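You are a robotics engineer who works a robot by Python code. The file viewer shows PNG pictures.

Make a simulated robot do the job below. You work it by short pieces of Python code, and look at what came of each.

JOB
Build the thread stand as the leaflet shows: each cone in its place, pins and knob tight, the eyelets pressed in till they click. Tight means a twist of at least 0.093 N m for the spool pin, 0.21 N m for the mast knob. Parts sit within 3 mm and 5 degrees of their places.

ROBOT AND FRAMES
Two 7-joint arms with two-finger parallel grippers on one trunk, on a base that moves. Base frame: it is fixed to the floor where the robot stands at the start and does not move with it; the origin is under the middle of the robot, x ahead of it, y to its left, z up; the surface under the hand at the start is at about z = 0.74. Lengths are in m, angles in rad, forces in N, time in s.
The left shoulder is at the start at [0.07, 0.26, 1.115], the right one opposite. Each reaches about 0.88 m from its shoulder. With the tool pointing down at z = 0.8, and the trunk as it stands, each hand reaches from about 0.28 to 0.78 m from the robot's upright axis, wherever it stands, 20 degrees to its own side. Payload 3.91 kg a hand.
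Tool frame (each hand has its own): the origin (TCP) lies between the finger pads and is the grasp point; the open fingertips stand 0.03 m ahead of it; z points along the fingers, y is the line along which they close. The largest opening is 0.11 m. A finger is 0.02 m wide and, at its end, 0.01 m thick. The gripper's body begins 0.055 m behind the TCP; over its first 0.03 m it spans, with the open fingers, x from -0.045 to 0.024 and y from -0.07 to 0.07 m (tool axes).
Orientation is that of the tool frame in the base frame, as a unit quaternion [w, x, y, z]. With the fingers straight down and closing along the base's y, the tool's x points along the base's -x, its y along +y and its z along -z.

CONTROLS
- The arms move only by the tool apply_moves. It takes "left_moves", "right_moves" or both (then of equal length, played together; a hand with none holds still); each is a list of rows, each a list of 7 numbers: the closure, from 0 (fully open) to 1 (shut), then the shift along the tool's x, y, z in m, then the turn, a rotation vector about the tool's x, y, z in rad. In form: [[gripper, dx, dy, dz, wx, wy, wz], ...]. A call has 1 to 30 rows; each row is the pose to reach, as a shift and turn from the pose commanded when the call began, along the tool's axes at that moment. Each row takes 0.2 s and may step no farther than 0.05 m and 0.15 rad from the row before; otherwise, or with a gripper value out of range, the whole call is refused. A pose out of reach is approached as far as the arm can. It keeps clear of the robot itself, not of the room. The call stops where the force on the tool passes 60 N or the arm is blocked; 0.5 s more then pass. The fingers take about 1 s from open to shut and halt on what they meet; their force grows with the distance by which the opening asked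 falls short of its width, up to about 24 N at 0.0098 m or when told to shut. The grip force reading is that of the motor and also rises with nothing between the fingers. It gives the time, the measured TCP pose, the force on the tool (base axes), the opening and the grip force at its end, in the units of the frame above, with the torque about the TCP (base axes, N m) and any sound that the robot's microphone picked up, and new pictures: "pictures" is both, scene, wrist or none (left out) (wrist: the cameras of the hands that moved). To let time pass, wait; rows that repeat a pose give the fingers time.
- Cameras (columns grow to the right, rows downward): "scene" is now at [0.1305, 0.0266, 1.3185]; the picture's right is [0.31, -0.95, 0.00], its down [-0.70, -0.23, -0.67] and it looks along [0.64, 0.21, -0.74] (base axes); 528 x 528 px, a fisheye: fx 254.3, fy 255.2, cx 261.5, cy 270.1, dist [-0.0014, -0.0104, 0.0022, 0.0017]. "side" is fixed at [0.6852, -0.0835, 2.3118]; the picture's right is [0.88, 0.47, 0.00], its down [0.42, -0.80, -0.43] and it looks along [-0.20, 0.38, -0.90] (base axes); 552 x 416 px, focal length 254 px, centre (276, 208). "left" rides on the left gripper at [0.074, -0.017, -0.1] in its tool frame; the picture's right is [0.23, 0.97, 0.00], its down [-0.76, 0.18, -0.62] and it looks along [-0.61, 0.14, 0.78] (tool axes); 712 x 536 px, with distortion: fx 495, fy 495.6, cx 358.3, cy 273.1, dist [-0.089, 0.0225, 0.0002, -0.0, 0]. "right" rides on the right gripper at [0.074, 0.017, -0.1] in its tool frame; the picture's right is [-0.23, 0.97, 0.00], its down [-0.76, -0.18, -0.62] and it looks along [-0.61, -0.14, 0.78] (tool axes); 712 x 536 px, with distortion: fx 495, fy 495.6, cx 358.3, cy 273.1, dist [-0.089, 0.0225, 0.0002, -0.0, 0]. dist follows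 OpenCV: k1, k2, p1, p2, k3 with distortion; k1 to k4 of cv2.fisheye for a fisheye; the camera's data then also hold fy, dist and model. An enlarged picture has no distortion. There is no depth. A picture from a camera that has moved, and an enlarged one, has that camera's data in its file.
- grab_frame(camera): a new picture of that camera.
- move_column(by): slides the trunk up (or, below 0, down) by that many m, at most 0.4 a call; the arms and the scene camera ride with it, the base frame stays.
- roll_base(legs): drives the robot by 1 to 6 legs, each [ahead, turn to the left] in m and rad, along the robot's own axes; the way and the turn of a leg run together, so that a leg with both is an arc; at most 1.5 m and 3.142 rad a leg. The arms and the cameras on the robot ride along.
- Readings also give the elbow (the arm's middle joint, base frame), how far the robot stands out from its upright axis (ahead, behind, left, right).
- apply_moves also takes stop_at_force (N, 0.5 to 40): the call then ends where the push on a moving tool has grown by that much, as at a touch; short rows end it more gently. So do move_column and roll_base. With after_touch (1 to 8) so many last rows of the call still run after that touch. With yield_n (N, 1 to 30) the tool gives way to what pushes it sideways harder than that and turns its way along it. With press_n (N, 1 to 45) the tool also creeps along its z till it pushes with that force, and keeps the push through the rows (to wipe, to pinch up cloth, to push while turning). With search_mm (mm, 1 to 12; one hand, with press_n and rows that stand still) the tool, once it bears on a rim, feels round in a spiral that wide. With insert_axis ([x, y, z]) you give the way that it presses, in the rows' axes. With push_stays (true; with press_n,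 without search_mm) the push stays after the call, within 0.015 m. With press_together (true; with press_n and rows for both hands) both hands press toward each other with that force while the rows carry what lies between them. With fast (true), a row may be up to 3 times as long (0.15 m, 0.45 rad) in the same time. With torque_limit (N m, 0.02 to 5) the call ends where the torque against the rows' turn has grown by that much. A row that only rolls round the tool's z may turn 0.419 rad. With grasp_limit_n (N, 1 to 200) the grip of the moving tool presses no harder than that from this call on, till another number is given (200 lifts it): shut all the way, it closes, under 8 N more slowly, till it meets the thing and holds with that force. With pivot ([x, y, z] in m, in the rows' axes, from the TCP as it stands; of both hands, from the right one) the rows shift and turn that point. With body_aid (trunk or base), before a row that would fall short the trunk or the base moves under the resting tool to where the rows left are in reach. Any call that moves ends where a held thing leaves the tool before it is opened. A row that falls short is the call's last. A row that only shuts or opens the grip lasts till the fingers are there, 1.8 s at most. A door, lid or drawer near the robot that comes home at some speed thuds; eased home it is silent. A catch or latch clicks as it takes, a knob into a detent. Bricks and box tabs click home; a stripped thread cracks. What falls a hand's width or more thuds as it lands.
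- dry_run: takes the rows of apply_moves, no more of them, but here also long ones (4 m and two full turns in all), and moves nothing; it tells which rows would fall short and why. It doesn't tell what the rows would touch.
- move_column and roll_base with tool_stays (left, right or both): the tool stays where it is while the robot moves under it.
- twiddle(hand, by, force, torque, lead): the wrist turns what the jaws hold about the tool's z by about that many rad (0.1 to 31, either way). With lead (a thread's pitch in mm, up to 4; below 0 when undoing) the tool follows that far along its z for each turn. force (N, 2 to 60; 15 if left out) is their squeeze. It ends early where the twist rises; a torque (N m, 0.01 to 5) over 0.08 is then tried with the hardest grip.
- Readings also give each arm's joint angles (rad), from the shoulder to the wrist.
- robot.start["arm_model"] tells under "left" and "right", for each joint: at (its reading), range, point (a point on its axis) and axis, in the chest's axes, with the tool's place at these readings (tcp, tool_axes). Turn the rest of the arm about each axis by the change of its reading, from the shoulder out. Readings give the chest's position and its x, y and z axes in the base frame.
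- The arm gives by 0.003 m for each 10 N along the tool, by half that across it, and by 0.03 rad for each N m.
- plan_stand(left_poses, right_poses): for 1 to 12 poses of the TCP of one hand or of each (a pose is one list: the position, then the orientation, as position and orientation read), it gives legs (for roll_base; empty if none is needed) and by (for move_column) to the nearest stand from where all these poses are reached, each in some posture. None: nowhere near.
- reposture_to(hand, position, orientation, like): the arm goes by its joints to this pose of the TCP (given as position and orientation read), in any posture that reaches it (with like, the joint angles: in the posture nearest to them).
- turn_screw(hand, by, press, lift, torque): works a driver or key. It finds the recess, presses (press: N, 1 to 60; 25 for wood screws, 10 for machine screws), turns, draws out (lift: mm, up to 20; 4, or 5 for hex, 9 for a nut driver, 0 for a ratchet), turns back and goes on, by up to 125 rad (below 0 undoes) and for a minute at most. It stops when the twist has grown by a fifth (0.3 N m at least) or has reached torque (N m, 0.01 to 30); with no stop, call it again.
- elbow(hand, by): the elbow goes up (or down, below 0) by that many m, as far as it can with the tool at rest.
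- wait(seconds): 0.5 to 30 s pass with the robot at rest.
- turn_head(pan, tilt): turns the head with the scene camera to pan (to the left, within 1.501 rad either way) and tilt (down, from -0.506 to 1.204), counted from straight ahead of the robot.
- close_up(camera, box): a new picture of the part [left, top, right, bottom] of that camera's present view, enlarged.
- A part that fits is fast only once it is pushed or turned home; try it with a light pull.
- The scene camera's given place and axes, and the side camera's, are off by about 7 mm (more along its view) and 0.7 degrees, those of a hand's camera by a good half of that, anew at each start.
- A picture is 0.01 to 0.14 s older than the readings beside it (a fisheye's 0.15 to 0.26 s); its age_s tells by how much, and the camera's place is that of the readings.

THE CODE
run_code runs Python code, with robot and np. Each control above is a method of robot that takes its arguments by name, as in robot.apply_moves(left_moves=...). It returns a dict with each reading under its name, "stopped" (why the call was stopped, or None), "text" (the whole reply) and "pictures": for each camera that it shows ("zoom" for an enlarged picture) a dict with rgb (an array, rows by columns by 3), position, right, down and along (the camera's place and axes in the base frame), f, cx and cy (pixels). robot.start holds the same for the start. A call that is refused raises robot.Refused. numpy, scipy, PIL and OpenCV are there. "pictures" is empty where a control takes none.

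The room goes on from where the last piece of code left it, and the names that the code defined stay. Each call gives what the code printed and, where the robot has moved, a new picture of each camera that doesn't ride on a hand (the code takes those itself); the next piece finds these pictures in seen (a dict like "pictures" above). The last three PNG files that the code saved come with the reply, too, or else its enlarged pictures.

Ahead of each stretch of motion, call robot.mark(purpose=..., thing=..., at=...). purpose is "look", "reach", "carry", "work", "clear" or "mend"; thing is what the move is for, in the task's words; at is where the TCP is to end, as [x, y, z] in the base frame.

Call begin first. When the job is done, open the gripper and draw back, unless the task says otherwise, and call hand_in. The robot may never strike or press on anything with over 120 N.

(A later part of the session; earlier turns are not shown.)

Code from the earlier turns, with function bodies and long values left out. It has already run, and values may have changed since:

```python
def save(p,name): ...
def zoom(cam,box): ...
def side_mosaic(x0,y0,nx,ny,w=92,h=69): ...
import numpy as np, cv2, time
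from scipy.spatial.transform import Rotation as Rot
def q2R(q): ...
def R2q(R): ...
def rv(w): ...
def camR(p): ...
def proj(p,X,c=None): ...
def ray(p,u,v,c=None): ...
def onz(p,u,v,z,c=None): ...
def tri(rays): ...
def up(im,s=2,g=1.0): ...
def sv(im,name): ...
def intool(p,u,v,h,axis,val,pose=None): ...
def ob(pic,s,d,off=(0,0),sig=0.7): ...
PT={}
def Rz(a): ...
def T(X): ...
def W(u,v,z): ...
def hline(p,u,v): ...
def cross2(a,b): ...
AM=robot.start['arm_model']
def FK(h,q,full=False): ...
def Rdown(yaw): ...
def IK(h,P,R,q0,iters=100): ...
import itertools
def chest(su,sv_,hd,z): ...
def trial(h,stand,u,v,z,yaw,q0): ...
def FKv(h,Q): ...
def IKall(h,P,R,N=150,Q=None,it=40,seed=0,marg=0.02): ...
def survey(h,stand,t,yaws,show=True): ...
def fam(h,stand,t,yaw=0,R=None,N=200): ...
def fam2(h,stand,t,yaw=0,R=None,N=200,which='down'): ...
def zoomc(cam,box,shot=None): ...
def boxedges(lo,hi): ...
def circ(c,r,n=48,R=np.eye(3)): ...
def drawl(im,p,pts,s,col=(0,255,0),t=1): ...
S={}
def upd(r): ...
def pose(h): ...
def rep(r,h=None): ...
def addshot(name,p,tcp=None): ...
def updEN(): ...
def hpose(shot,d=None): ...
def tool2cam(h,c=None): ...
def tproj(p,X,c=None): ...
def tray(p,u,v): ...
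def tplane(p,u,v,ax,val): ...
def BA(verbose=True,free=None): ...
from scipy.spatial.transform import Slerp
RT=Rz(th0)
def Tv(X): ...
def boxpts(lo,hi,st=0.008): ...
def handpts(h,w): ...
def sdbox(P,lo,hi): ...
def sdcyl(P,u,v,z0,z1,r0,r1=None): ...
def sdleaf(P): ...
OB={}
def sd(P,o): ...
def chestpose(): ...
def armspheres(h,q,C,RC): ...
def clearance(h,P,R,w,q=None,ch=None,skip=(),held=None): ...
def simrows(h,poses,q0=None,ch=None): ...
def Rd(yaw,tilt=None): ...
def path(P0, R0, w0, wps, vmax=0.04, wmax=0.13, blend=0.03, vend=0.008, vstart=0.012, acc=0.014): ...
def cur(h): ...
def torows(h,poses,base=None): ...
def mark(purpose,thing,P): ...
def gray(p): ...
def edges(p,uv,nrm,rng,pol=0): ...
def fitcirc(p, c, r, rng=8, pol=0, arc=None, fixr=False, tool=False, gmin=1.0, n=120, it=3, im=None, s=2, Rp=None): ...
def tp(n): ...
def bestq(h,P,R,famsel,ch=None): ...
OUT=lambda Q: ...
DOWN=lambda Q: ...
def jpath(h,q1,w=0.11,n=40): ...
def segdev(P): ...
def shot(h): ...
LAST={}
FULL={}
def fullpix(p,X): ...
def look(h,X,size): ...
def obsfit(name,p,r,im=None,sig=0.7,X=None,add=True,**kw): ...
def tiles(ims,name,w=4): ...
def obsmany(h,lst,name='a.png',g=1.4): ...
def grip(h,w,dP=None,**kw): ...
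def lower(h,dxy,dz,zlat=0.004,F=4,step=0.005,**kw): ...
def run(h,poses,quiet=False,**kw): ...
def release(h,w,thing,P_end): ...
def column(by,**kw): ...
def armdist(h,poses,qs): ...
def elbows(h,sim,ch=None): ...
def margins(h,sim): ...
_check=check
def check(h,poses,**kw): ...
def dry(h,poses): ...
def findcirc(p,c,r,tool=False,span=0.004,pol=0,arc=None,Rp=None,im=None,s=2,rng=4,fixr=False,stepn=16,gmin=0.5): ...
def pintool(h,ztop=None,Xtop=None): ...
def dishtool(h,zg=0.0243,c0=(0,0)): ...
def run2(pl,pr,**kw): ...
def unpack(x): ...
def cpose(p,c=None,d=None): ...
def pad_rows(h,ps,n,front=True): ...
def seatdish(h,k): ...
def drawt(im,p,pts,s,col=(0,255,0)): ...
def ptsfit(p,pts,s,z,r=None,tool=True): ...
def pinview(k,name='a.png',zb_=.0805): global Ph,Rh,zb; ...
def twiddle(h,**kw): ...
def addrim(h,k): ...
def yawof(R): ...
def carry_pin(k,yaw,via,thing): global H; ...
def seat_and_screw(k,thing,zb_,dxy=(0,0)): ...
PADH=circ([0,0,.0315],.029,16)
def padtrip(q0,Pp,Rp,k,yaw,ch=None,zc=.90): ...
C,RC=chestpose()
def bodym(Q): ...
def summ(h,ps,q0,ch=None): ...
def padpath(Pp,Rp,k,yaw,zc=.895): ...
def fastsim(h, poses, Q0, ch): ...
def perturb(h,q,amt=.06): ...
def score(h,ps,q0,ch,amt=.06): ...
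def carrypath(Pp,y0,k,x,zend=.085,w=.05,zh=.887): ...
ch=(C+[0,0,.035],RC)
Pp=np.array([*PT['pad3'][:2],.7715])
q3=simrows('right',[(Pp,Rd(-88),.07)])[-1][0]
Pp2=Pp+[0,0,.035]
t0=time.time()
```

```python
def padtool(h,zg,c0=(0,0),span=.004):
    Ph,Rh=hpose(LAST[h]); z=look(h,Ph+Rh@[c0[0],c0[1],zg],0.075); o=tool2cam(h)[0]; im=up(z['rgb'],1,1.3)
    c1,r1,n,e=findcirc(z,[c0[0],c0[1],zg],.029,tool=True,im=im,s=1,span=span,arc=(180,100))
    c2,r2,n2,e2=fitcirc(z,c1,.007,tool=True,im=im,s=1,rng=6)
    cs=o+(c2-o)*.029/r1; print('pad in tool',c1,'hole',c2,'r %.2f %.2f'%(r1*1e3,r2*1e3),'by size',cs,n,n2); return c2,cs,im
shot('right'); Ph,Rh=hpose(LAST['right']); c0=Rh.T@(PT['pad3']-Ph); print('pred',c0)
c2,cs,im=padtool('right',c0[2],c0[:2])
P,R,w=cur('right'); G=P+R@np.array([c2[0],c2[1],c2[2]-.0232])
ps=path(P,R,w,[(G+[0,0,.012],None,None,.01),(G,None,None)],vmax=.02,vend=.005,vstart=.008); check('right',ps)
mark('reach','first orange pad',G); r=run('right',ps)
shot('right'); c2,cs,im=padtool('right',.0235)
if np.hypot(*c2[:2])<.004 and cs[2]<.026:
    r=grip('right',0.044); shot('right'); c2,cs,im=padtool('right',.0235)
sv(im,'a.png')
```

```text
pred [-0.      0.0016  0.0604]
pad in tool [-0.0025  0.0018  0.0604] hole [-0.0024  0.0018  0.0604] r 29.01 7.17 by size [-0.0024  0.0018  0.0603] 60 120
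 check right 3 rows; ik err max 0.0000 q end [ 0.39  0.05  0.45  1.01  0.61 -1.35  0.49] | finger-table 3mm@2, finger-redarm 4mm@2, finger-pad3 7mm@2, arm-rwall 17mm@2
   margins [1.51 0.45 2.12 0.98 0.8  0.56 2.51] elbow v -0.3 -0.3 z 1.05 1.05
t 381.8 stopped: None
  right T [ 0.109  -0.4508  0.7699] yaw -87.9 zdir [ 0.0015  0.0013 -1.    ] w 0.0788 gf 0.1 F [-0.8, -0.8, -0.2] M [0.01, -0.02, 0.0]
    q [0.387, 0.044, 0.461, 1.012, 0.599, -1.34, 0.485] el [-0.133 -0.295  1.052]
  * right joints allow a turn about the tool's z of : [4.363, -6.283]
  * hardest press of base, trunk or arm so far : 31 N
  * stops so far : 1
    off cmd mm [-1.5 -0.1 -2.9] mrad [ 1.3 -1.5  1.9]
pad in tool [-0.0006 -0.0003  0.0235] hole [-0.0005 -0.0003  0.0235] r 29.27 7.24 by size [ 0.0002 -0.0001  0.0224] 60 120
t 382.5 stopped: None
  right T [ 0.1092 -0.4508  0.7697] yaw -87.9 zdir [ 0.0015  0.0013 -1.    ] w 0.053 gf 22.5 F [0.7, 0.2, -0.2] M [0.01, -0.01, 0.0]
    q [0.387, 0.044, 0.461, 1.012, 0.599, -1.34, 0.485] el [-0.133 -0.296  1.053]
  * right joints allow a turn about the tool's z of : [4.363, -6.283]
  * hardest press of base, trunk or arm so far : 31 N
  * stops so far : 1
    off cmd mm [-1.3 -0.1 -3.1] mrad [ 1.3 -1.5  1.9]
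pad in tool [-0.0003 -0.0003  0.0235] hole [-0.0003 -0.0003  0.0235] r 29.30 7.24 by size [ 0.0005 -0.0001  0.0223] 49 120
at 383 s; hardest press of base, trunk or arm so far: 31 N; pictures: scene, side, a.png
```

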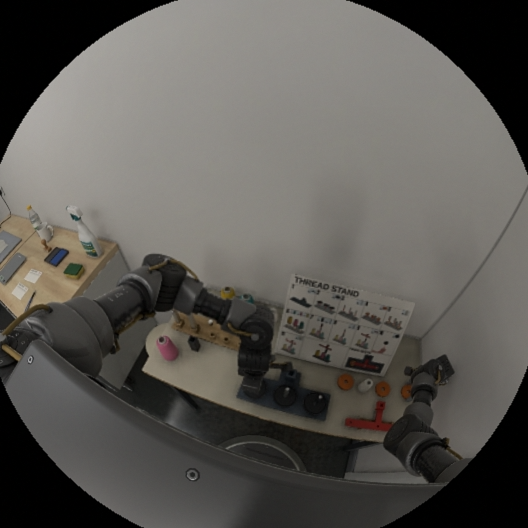

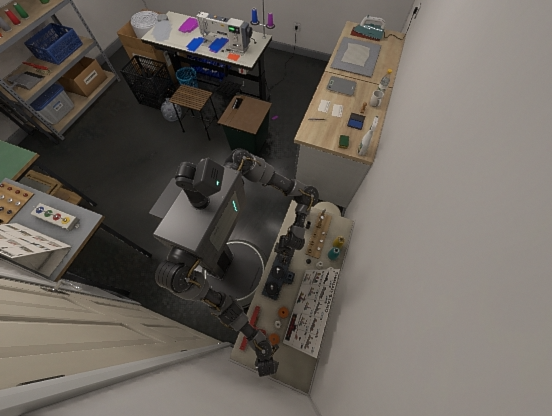

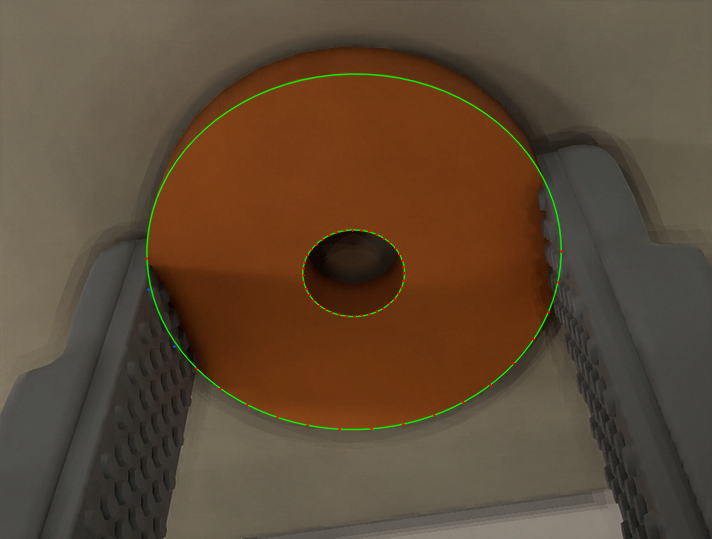

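```python
del OB['pad3']; padc=cs.copy()
def resample(ps,start,n):
    # spread a path over n rows
    L=[start]+list(ps); t=np.linspace(0,len(ps),n+1)[1:]; out=[]; sl=Slerp(np.arange(len(L)),Rot.from_matrix([a[1] for a in L]))
    for x in t:
        i=min(int(x),len(L)-2); f=x-i; out.append((L[i][0]*(1-f)+L[i+1][0]*f,sl(x).as_matrix(),L[i][2]*(1-f)+L[i+1][2]*f))
    return out
H=PT['topR'].copy(); H[2]=.886
mark('carry','first orange pad',H-[0,0,.084])
r=column(0.035)
P0,R0,_=cur('right'); R1=Rd(-25)
pr=path(P0,R0,.044,[(P0+[0,0,.05],R0,None,.04),(W(.08,-.26,.893),Rd(-45),None,.06),(H+[0,0,.01],R1,None,.01),(H,None,None)],wmax=.145,vend=.004)
P0,R0,w0=cur('left'); LW=W(.16,.31,.935)
pl=path(P0,R0,w0,[(P0+[0,0,.035],Rd(98),.026,.015),(W(.08,.22,.93),Rd(185),.05,.06),(LW,Rd(-95),None)],wmax=.145)
n=max(len(pl),len(pr)); pr=resample(pr,cur('right'),n); pl=resample(pl,cur('left'),n)
check('right',pr,held=PADH); check('left',pl); print(score('right',pr+[(H-[0,0,.02*i],R1,.044) for i in range(1,5)],np.array(S['right_joint angles']),chestpose()))
t=robot.dry_run(left_moves=torows('left',pl),right_moves=torows('right',pr))['text']; print(t,n)
```

```text
column None [0.201, 0.165, 1.4253]
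 check right 24 rows; ik err max 0.0001 q end [ 0.08  0.08 -0.76  1.74  0.56 -1.78  0.62] | held-pinR 14mm@19, arm-rwall 17mm@0
   margins [1.23 0.45 1.8  0.74 0.72 0.19 2.37] elbow v -0.3 -0.27 z 1.05 1.08
 check left 24 rows; ik err max 0.0000 q end [ 1.01  0.64 -1.34  1.33 -1.33 -0.39  0.51] | 
   margins [1.91 0.68 0.74 0.73 0.14 1.44 1.41] elbow v 0.33 0.46 z 1.23 1.26
(np.float64(0.07549872888032037), array([ 0.0089, -0.0493, -0.5802,  1.4699,  0.5038, -1.4946,  0.4982]), (np.float64(0.18936076882448116), np.float64(0.07264582057096218), np.float64(-0.304082067308615), np.float64(0.14985547405717095)))
every row is in reach 24
at 384 s; hardest press of base, trunk or arm so far: 31 N; pictures: scene, side
```

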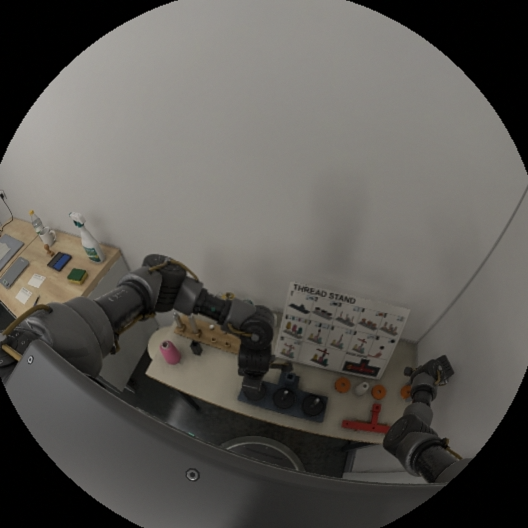

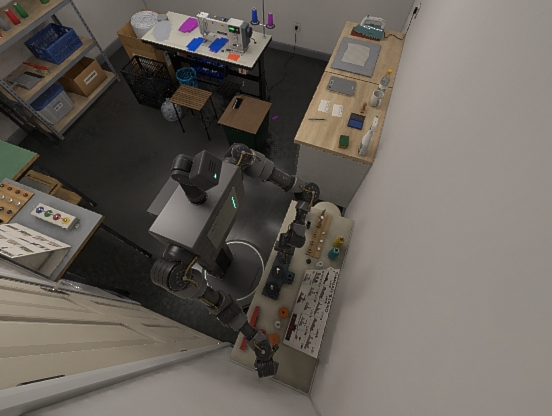

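```python
r=run2(pl,pr)
shot('right'); c2,cs,im=padtool('right',.0223); Ph,Rh=hpose(LAST['right']); print('pin top pred',Rh.T@(PT['topR']-Ph))
zh=look('right',PT['topR'],.025); im2=up(zh['rgb'],1,1.6); drawl(im2,zh,circ(PT['topR'],.0039),1); tiles([im,im2],'a.png')
```

```text
t 388.9 stopped: None
  left T [0.1595 0.3111 0.935 ] yaw -94.9 zdir [ 0.0025 -0.0031 -1.    ] w 0.0495 gf 0.1 F [0.7, -0.3, -0.5] M [-0.01, -0.01, 0.02]
    q [1.054, 0.654, -1.45, 1.346, -1.269, -0.346, 0.543] el [-0.009  0.461  1.273]
  right T [-0.0035 -0.0986  0.8855] yaw -24.8 zdir [-0.0006 -0.0019 -1.    ] w 0.0527 gf 21.5 F [0.4, 0.0, -0.1] M [0.01, 0.02, 0.03]
    q [0.065, 0.072, -0.744, 1.742, 0.525, -1.766, 0.642] el [-0.254 -0.271  1.052]
  * left joints allow a turn about the tool's z of : [4.014, -2.443]
  * right joints allow a turn about the tool's z of : [2.793, -3.665]
  * hardest press of base, trunk or arm so far : 31 N
  * stops so far : 1
pad in tool [ 0.0004 -0.0001  0.0223] hole [ 0.0005 -0.0001  0.0223] r 29.00 7.18 by size [ 0.0005 -0.0001  0.0223] 49 117
pin top pred [-0.0033  0.0004  0.0356]
at 389 s; hardest press of base, trunk or arm so far: 31 N; pictures: scene, side, a.png
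```

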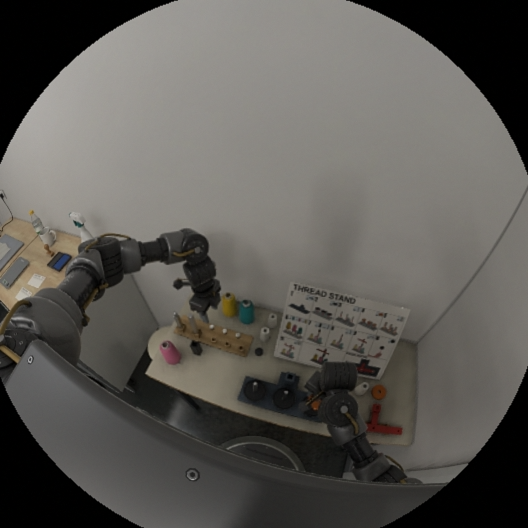

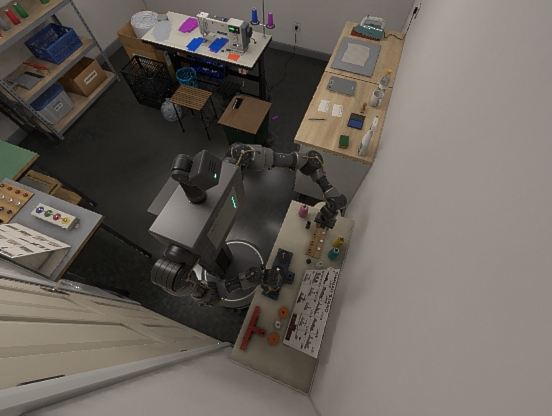

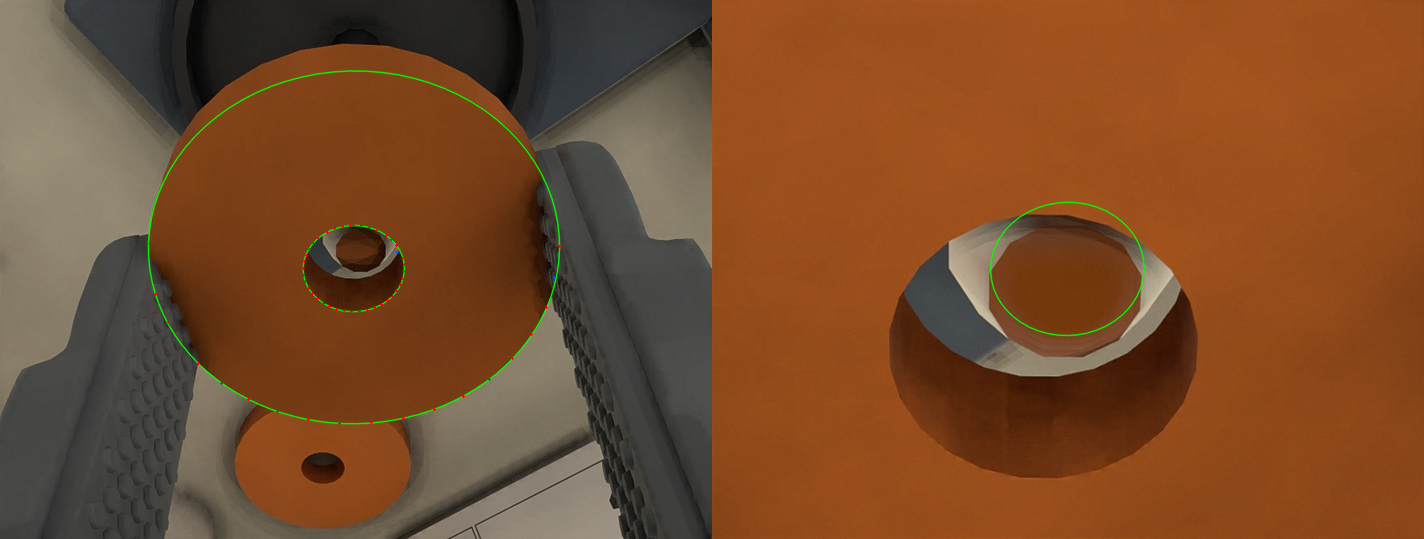

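```python
def pintop_through(h,k):
    Ph,Rh=hpose(LAST[h]); c0=Rh.T@(PT['top'+k]-Ph); zh=look(h,PT['top'+k],.025); im2=up(zh['rgb'],1,1.6)
    c,rr,n,e=findcirc(zh,c0,.0039,tool=True,span=.003,arc=(180,100),fixr=True,im=im2,s=1); print('pin top',c,'pred',c0,n); return c,im2
ct,im2=pintop_through('right','R'); sv(im2,'a.png')
def slide_down(h,dxy_tool,dz,F=6,zlat=.004,step=.005):
    P,R,w=cur(h); dw=Rh@np.array([dxy_tool[0],dxy_tool[1],0]); dw[2]=0
    n=int(np.ceil((dz-zlat)/step))
    ps=[(P+dw*.8-[0,0,zlat*.4],R,w),(P+dw-[0,0,zlat],R,w)]+[(P+dw-[0,0,zlat+(dz-zlat)*(i+1)/n],R,w) for i in range(n)]
    d=dry(h,ps)
    if d[0]: print(d); return None
    return run(h,ps,stop_at_force=F)
if np.hypot(*(ct-c2)[:2])<.007:
    r=slide_down('right',(ct-c2)[:2],Ph[2]-.803)
    shot('right'); Ph,Rh=hpose(LAST['right']); print(T(Ph)); sv(up(FULL['right']['rgb'],1.5,1.4),'b.png')
```

```text
pin top [-0.0046 -0.      0.0356] pred [-0.0033  0.0004  0.0356] 51
t 392.7 stopped: stopped in row 17 (right hand): the force on the tool changed by as much as was asked; the commanded pose now lies on the row's line, as far along as the tool got
  right T [ 0.0007 -0.1007  0.8165] yaw -24.8 zdir [-0.0019  0.0006 -1.    ] w 0.0527 gf 21.8 F [-1.6, 1.9, -1.6] M [0.02, 0.03, 0.01]
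    q [0.01, -0.033, -0.583, 1.506, 0.478, -1.527, 0.522] el [-0.269 -0.231  1.052]
  * right joints allow a turn about the tool's z of : [1.222, -6.283]
  * hardest press of base, trunk or arm so far : 31 N
  * stops so far : 1
    off cmd mm [-3.7  0.3 12.8] mrad [0.6 1.9 3.6]
[ 0.0014 -0.1005  0.8172]
at 393 s; hardest press of base, trunk or arm so far: 31 N; pictures: scene, side, a.png, b.png
```

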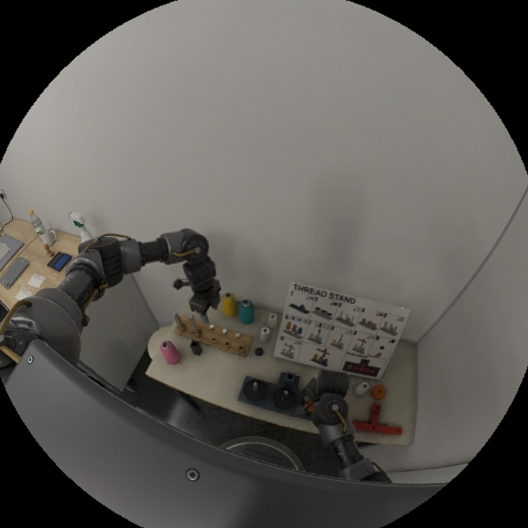

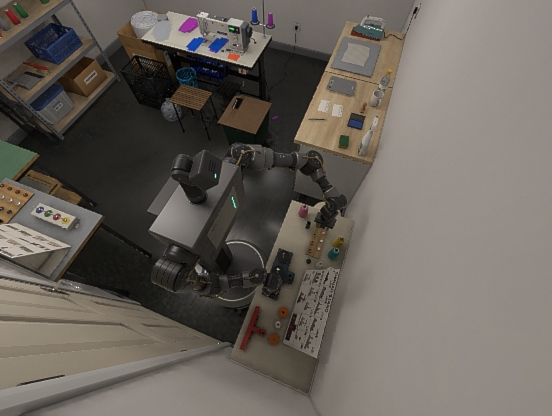

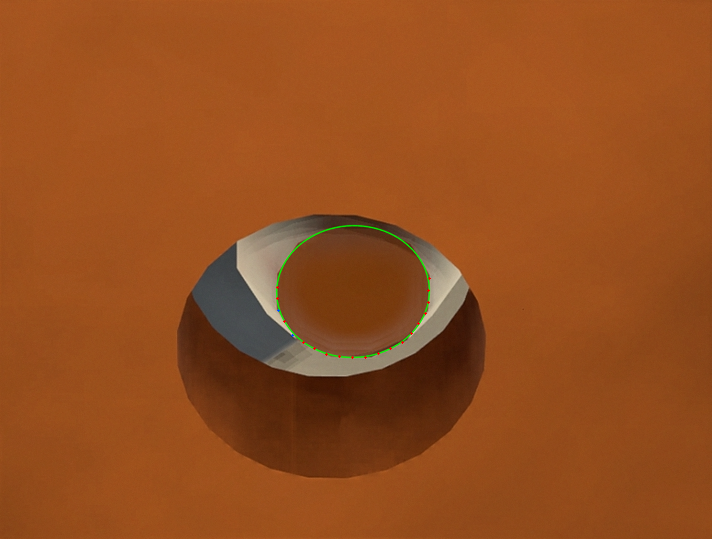

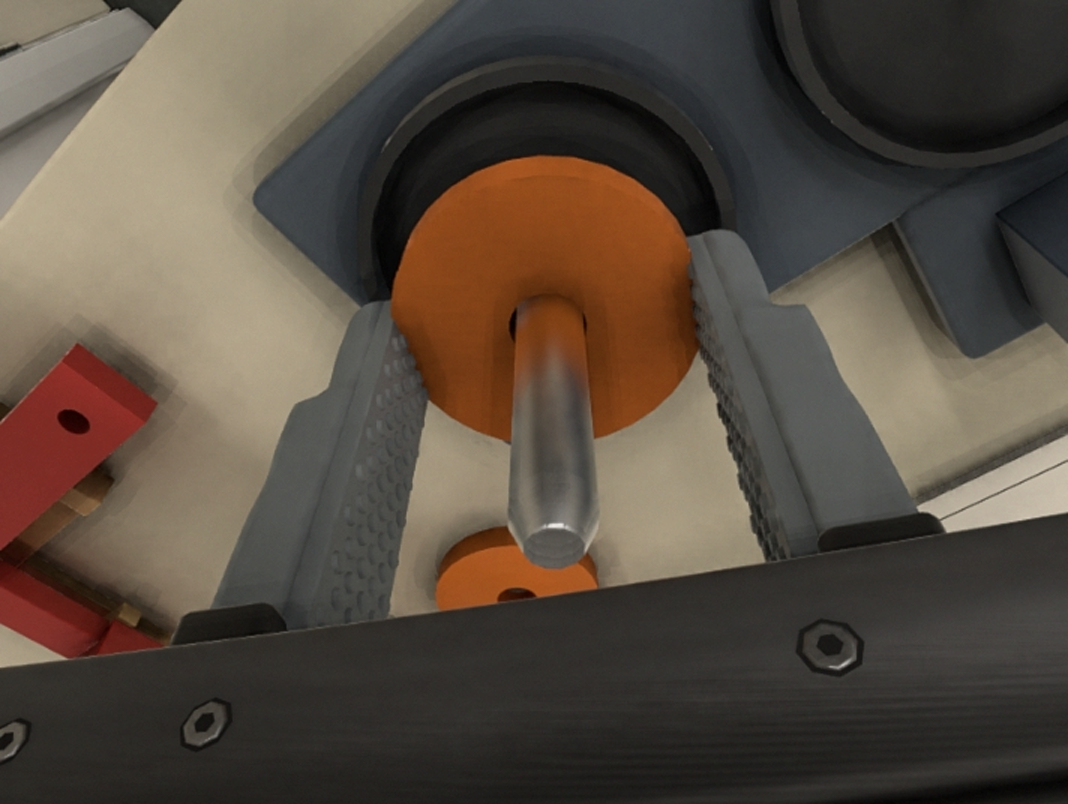

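```python
r=slide_down('right',(.0022,0),Ph[2]-.8035,F=8)
shot('right'); Ph,Rh=hpose(LAST['right']); print(T(Ph)); a=FULL['right']['rgb']
if Ph[2]<.808:
    mark('clear','first orange pad',Ph+[0,0,.085]); r=grip('right',.07); shot('right'); tiles([up(a,1,1.4),up(FULL['right']['rgb'],1,1.4)],'a.png')
```

```text
t 394.0 stopped: None
  right T [-0.0003 -0.0993  0.8053] yaw -24.8 zdir [ 0.  0. -1.] w 0.0527 gf 22.0 F [-0.2, -0.4, -0.2] M [-0.01, 0.0, 0.03]
    q [0.003, -0.052, -0.562, 1.461, 0.466, -1.48, 0.515] el [-0.273 -0.229  1.052]
  * right joints allow a turn about the tool's z of : [0.873, -6.283]
  * hardest press of base, trunk or arm so far : 31 N
  * stops so far : 1
    off cmd mm [-2.6  0.8  2.5] mrad [0.  0.  3.6]
[ 0.0002 -0.0994  0.8048]
t 394.6 stopped: None
  right T [-0.0002 -0.0992  0.8052] yaw -24.8 zdir [-0.0006 -0.0019 -1.    ] w 0.0696 gf 0.0 F [0.3, -0.1, -0.4] M [0.0, 0.01, 0.01]
    q [0.003, -0.052, -0.562, 1.459, 0.466, -1.48, 0.515] el [-0.273 -0.229  1.052]
  * right joints allow a turn about the tool's z of : [0.873, -6.283]
  * hardest press of base, trunk or arm so far : 31 N
  * stops so far : 1
    off cmd mm [-2.6  0.9  2.4] mrad [-1.9  0.6  3.6]
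at 395 s; hardest press of base, trunk or arm so far: 31 N; pictures: scene, side, a.png
```

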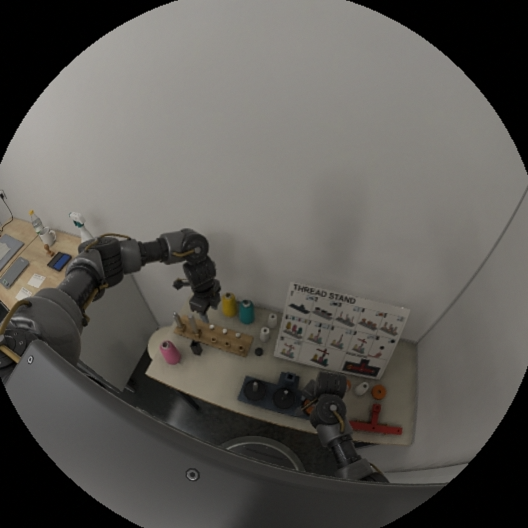

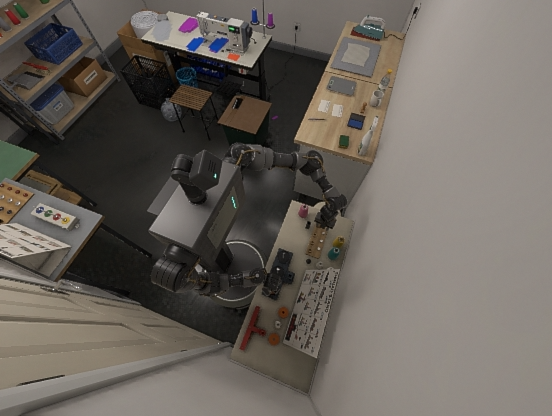

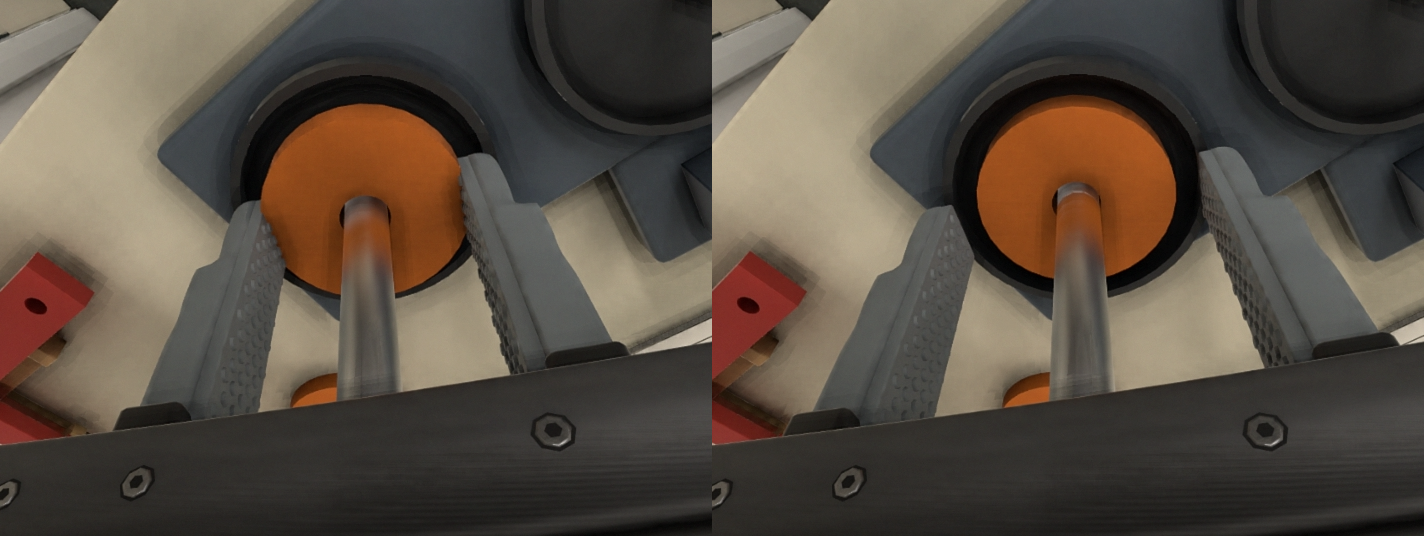

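```python
Ph,Rh=hpose(LAST['right']); z=look('right',PT['studR'],.075); c0=Rh.T@(np.array([*PT['studR'][:2],.7716])-Ph); o=tool2cam('right')[0]
c1,r1,n,e=findcirc(z,c0,.029,tool=True,arc=[(100,45),(260,45)]); cs=o+(c1-o)*.029/r1; print('pad top',T(Ph+Rh@cs),n)
OB['padR']=('cyl',*tp('studR')[:2],.76,.772,.029,.029)
P0,R0,w0=cur('right'); qn=np.array(S['right_joint angles']); ch=chestpose()
def exitpath(P0,R0,w0,via,ym,G,yg,wg,hov=.035):
    return path(P0,R0,w0,[(P0+[0,0,.022]+R0@[-.035,0,0],R0,None,.02),(via,Rd(ym),wg,.05),(G+[0,0,.07],Rd(yg),None,.025),(G+[0,0,hov],None,None)],wmax=.145,vend=.005)
G=np.array([*PT['pad2'][:2],.7725]); res=[]
for yg,uv in itertools.product([-45,45],[.03,.07,.10]):
    ps=exitpath(P0,R0,w0,W(uv,-.24,.845),(yg-25)/2,G,yg,.074)+[(G+[0,0,.017],Rd(yg),.074),(G,Rd(yg),.074)]
    s,qe,d=score('right',ps,qn,ch); print(yg,uv,round(s,3),np.round(d,2),qe.round(2)); check('right',ps,skip=('table','pad2'))
    rr=[]
    for y1,y2,u2 in itertools.product([-90,-45,0,45],[-90,-45,0,45,80],[.03,.09,.13]):
        x=(y1,y2,u2,-.2); s2,q2,d2=score('right',carrypath(G,yg,'M',x),qe,ch,.04); rr.append((s2,x,d2,q2))
    rr.sort(key=lambda a:-a[0])
    for a in rr[:2]: print('    M',round(a[0],3),a[1],np.round(a[2],2),a[3].round(2))
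```

```text
pad top [ 0.0001 -0.0997  0.7737] 119
-45 0.03 0.076 [ 0.34  0.07 -0.27  0.18] [ 0.26 -0.03  0.22  1.07  0.33 -1.31  0.25]
 check right 13 rows; ik err max 0.0000 q end [ 0.26 -0.03  0.22  1.07  0.33 -1.31  0.24] | finger-leaf 8mm@12, finger-redarm 9mm@12, finger-padR 12mm@0, finger-dishR 13mm@0
   margins [1.16 0.35 2.03 0.9  1.01 0.38 2.5 ] elbow v -0.27 -0.23 z 1.05 1.07
    M -0.009 (45, 45, 0.13, -0.2) [ 0.25  0.01 -0.27 -0.04] [ 0.14 -0.11 -0.73  1.28 -0.09 -1.45  0.02]
    M -0.01 (0, 45, 0.13, -0.2) [ 0.25  0.01 -0.27 -0.04] [ 0.13 -0.11 -0.73  1.28 -0.03 -1.45 -0.03]
-45 0.07 0.08 [ 0.34  0.07 -0.27  0.19] [ 0.26 -0.03  0.22  1.08  0.32 -1.31  0.26]
 check right 13 rows; ik err max 0.0000 q end [ 0.26 -0.03  0.22  1.08  0.32 -1.31  0.26] | finger-leaf 8mm@12, finger-redarm 9mm@12, finger-padR 12mm@0, finger-dishR 12mm@0
   margins [1.19 0.35 2.03 0.99 1.01 0.4  2.5 ] elbow v -0.27 -0.23 z 1.05 1.07
    M -0.009 (45, 45, 0.13, -0.2) [ 0.25  0.01 -0.27 -0.04] [ 0.14 -0.11 -0.73  1.28 -0.1  -1.45  0.03]
    M -0.009 (45, 0, 0.13, -0.2) [ 0.25 -0.01 -0.27 -0.04] [ 0.12 -0.14 -0.74  1.27  0.18 -1.45  0.55]
-45 0.1 0.083 [ 0.34  0.07 -0.27  0.2 ] [ 0.26 -0.02  0.21  1.08  0.31 -1.31  0.27]
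 check right 13 rows; ik err max 0.0000 q end [ 0.26 -0.02  0.21  1.08  0.31 -1.31  0.27] | finger-leaf 8mm@12, finger-redarm 9mm@12, finger-padR 12mm@0, finger-dishR 12mm@0
   margins [1.19 0.35 2.03 1.04 1.01 0.42 2.5 ] elbow v -0.27 -0.23 z 1.05 1.07
    M -0.008 (45, 0, 0.13, -0.2) [ 0.25 -0.01 -0.27 -0.04] [ 0.12 -0.14 -0.74  1.27  0.17 -1.45  0.56]
    M -0.008 (45, 45, 0.13, -0.2) [ 0.25  0.01 -0.27 -0.04] [ 0.14 -0.11 -0.73  1.28 -0.11 -1.45  0.04]
45 0.03 0.08 [ 0.34  0.07 -0.31  0.1 ] [ 0.23  0.09  0.13  1.08 -0.23 -1.32 -0.73]
 check right 15 rows; ik err max 0.0000 q end [ 0.23  0.09  0.13  1.08 -0.23 -1.32 -0.73] | finger-redarm 9mm@14, finger-padR 13mm@0, finger-dishR 13mm@0
   margins [1.14 0.35 2.03 0.88 1.01 0.38 2.26] elbow v -0.3 -0.23 z 1.05 1.07
    M -0.001 (0, 45, 0.13, -0.2) [ 0.25  0.01 -0.3  -0.04] [ 0.13 -0.12 -0.73  1.28 -0.   -1.45 -0.06]
    M -0.001 (-45, 80, 0.13, -0.2) [ 0.25  0.   -0.3  -0.04] [ 0.15 -0.1  -0.72  1.27 -0.16 -1.45 -0.52]
45 0.07 0.083 [ 0.34  0.07 -0.31  0.11] [ 0.23  0.1   0.13  1.08 -0.26 -1.32 -0.7 ]
 check right 15 rows; ik err max 0.0001 q end [ 0.23  0.1   0.13  1.08 -0.26 -1.32 -0.7 ] | finger-redarm 9mm@14, finger-padR 13mm@0, finger-dishR 13mm@0
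   margins [1.19 0.35 2.03 0.98 1.01 0.4  2.29] elbow v -0.31 -0.23 z 1.05 1.07
    M -0.0 (0, 45, 0.13, -0.2) [ 0.25  0.01 -0.3  -0.04] [ 0.13 -0.11 -0.73  1.28 -0.04 -1.45 -0.03]
    M -0.001 (-45, 45, 0.13, -0.2) [ 0.25  0.01 -0.3  -0.04] [ 0.13 -0.12 -0.73  1.28  0.02 -1.45 -0.08]
45 0.1 0.083 [ 0.34  0.07 -0.31  0.13] [ 0.23  0.1   0.12  1.08 -0.28 -1.32 -0.68]
 check right 15 rows; ik err max 0.0001 q end [ 0.23  0.1   0.12  1.08 -0.28 -1.32 -0.67] | finger-redarm 9mm@14, finger-padR 13mm@0, finger-dishR 13mm@0
   margins [1.19 0.35 2.03 1.03 1.01 0.41 2.32] elbow v -0.31 -0.23 z 1.05 1.07
    M -0.0 (0, 45, 0.13, -0.2) [ 0.25  0.02 -0.31 -0.04] [ 0.13 -0.11 -0.73  1.28 -0.06 -1.45 -0.  ]
    M -0.0 (-45, 45, 0.13, -0.2) [ 0.25  0.01 -0.31 -0.04] [ 0.13 -0.12 -0.73  1.28 -0.01 -1.45 -0.06]
at 395 s; hardest press of base, trunk or arm so far: 31 N; pictures: 398_zoom.png
```

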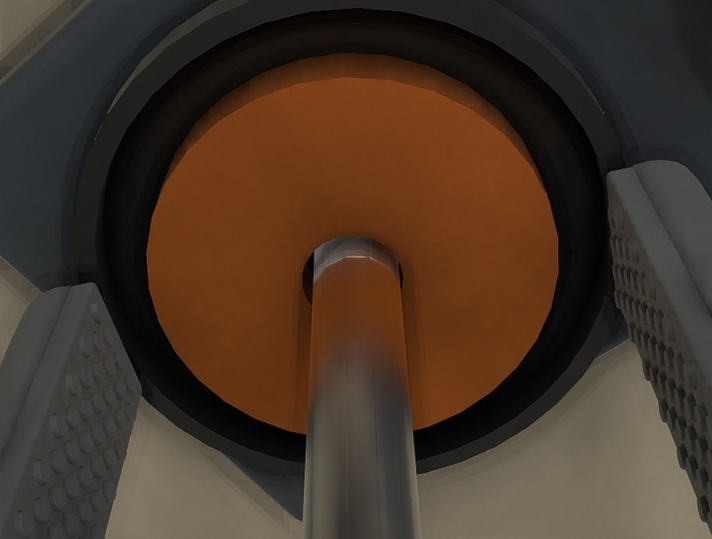

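```python
import inspect
names=['_check','fastsim','perturb','handpts','armspheres','shot','hpose','look','zoomc','proj','ray','onz','tproj','tplane','findcirc','fitcirc','ptsfit','padtool','pintop_through','pintool','obsmany','drawl','drawt','circ','up','sv','tiles','torows','upd','T','Tv','W','tp']
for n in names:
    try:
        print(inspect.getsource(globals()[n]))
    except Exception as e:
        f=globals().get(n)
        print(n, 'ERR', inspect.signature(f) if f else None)
print(OB)
print({k:tp(k).round(4) for k in PT})
```

```text
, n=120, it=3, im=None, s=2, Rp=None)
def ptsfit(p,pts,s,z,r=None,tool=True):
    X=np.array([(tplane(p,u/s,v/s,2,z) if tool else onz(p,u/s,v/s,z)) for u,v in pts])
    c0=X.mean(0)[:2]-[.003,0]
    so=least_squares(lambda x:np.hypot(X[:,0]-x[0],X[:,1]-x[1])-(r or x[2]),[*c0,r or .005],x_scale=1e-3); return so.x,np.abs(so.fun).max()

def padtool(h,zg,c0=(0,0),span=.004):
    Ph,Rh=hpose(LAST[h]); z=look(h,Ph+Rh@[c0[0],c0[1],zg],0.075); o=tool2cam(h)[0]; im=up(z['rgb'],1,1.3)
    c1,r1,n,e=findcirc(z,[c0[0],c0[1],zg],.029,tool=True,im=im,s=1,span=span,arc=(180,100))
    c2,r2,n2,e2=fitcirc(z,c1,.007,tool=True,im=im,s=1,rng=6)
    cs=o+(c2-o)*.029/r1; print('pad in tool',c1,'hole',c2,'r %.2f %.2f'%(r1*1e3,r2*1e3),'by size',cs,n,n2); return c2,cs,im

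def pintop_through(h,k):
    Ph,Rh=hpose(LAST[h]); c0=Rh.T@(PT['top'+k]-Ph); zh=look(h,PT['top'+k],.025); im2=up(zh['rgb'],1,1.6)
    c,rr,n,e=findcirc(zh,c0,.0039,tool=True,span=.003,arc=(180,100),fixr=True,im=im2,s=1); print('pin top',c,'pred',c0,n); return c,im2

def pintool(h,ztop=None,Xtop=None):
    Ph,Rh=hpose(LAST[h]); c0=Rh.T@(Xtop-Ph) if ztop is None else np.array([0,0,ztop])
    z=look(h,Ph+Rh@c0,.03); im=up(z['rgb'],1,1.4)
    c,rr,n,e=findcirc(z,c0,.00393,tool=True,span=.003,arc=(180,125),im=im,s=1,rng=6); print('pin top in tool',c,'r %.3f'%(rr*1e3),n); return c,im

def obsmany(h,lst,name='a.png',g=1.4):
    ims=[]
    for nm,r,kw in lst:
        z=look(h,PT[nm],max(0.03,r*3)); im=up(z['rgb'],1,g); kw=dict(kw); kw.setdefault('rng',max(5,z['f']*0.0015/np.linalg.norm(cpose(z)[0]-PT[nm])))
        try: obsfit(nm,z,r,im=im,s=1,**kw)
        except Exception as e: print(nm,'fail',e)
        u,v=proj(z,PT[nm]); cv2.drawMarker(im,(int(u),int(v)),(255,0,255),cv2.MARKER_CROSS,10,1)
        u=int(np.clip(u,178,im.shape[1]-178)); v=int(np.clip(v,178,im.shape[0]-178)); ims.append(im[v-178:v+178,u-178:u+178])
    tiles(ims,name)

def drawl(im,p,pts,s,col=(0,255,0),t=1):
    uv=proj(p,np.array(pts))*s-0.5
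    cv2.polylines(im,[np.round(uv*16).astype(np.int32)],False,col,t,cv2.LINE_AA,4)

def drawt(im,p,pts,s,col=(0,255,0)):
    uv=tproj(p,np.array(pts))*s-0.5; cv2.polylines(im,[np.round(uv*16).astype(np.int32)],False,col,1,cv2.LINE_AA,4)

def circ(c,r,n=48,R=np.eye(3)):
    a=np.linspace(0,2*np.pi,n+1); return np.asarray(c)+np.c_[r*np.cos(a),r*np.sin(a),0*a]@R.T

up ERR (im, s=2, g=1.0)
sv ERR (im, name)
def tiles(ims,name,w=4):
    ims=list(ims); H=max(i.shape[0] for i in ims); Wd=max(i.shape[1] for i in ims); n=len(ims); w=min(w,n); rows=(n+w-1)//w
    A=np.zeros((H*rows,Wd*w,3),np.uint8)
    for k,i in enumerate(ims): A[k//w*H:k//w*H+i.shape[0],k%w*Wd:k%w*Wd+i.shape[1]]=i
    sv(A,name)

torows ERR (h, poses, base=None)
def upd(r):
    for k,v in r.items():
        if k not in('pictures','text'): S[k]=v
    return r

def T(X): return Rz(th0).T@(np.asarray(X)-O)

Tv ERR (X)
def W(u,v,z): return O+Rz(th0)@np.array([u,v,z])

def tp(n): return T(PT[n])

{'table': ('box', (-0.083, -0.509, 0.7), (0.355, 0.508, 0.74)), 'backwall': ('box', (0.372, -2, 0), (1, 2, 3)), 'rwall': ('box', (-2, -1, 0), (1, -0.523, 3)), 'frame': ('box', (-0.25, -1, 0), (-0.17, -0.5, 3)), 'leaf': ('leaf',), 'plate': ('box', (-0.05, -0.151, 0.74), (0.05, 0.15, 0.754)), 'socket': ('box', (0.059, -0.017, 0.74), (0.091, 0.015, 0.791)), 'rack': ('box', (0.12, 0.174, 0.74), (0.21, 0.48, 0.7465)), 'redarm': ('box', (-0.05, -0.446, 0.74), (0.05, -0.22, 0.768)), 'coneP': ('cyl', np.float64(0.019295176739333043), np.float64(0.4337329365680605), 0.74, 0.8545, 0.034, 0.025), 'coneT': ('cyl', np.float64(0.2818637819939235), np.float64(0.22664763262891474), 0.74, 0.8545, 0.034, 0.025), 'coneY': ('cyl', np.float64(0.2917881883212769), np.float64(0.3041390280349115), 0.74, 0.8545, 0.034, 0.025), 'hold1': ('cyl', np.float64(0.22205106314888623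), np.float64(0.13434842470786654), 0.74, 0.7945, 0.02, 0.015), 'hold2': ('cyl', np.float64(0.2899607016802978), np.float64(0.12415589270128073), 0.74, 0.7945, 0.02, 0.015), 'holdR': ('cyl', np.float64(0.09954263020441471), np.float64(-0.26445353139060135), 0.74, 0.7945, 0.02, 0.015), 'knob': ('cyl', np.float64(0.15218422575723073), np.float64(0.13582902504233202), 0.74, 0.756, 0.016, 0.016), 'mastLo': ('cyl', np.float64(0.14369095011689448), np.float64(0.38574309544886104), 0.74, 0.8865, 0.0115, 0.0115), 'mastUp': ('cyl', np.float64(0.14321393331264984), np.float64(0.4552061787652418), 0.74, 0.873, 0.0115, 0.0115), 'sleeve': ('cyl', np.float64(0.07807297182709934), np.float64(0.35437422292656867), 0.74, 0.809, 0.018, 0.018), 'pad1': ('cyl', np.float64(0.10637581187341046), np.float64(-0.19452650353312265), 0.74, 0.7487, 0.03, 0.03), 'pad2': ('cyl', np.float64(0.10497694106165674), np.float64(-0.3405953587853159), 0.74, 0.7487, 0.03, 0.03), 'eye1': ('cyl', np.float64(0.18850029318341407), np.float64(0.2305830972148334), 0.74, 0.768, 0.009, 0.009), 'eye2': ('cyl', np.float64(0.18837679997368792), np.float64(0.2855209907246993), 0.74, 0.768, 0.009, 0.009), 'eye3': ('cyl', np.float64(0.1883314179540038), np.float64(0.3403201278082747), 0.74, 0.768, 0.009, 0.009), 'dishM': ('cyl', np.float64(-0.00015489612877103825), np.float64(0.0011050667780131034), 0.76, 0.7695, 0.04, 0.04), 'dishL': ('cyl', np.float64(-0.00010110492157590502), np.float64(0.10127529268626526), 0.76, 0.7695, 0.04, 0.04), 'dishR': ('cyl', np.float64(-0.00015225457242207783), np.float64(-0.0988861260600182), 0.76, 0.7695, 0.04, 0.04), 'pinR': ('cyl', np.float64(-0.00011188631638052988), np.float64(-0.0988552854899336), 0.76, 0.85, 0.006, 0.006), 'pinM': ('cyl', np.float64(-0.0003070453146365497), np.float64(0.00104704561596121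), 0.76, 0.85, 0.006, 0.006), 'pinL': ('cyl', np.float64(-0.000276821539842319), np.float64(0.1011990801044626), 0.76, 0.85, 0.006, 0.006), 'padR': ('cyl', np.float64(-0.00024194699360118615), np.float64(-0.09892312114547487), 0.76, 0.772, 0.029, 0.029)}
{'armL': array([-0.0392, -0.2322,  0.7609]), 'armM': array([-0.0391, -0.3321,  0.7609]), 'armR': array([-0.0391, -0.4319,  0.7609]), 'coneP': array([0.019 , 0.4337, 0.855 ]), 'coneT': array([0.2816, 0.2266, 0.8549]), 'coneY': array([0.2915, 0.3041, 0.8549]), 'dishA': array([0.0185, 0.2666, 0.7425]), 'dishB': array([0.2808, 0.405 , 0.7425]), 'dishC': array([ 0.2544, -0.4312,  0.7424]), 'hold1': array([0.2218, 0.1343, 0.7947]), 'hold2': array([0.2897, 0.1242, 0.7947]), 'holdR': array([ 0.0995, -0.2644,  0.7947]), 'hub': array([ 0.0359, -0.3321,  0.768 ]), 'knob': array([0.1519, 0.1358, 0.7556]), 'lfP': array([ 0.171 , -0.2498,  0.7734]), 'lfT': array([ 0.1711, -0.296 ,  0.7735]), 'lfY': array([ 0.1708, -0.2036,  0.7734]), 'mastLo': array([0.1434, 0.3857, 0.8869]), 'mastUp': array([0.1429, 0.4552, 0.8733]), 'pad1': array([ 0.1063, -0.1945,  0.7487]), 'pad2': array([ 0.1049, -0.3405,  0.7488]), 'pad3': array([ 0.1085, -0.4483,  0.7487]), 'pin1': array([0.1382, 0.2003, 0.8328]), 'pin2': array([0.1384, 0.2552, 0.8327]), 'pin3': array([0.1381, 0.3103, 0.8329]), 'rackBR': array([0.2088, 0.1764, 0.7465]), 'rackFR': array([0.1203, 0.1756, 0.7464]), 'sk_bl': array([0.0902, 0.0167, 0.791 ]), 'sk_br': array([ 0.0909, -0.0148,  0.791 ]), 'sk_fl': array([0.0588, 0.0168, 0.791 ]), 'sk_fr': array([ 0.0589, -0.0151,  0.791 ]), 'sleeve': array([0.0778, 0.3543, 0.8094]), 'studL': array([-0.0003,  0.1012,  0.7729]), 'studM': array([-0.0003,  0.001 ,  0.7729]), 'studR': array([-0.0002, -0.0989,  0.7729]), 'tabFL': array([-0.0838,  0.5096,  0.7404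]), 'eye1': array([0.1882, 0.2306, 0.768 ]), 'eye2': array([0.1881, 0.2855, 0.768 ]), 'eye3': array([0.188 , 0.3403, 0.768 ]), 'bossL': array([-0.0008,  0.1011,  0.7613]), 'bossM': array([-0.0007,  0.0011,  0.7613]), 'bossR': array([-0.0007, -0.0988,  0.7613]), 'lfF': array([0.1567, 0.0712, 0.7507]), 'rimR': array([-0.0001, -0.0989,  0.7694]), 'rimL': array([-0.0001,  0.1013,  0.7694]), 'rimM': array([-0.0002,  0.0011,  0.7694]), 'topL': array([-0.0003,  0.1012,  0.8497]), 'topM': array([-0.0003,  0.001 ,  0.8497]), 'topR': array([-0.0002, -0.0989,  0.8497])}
at 395 s; hardest press of base, trunk or arm so far: 31 N; pictures: none, as the robot has not moved
```

```python
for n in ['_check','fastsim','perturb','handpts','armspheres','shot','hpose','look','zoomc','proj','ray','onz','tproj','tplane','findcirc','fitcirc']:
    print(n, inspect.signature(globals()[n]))
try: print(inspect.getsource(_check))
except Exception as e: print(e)
a=shot('scene'); b=shot('side'); c=shot('right')
sv(up(LAST['scene']['rgb'],2),'s.png'); sv(up(LAST['side']['rgb'],2),'d.png'); sv(LAST['right']['rgb'],'r.png')
P0,R0,w0=cur('right')
G=np.array([*PT['pad2'][:2],.7725]); ps=exitpath(P0,R0,w0,W(.10,-.24,.845),10,G,45,.074)
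print(len(ps)); q=check('right',ps,skip=('pad2',)); print(dry('right',ps))
```

```text
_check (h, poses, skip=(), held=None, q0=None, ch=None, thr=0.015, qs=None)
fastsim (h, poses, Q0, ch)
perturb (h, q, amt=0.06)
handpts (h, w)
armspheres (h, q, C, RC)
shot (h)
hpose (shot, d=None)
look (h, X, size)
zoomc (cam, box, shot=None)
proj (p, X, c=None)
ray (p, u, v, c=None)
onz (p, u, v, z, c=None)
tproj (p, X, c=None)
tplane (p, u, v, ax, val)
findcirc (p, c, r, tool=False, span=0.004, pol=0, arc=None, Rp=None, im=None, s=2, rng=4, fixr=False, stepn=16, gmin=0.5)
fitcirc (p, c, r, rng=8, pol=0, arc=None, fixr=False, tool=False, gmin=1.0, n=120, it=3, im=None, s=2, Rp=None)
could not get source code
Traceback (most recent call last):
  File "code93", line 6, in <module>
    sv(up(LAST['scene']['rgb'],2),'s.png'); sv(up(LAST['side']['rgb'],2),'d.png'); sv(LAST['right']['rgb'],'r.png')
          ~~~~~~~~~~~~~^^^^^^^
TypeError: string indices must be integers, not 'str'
at 395 s; hardest press of base, trunk or arm so far: 31 N; pictures: none, as the robot has not moved
```

```python
sv(up(a['rgb'],2),'s.png'); sv(up(b['rgb'],2),'d.png'); sv(c['rgb'],'r.png')
P0,R0,w0=cur('right')
G=np.array([*PT['pad2'][:2],.7725]); ps=exitpath(P0,R0,w0,W(.10,-.24,.845),10,G,45,.074)
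print(len(ps)); q=check('right',ps,skip=('pad2',)); print(dry('right',ps))
```

```text
13
 check right 13 rows; ik err max 0.0001 q end [ 0.21  0.08  0.18  1.24 -0.32 -1.45 -0.68] | finger-padR 13mm@0, finger-dishR 13mm@0
   margins [1.19 0.35 2.03 1.03 1.01 0.41 2.32] elbow v -0.3 -0.23 z 1.05 1.06
(0, 'every row is in reach')
at 395 s; hardest press of base, trunk or arm so far: 31 N; pictures: scene, side, s.png, d.png, r.png
```

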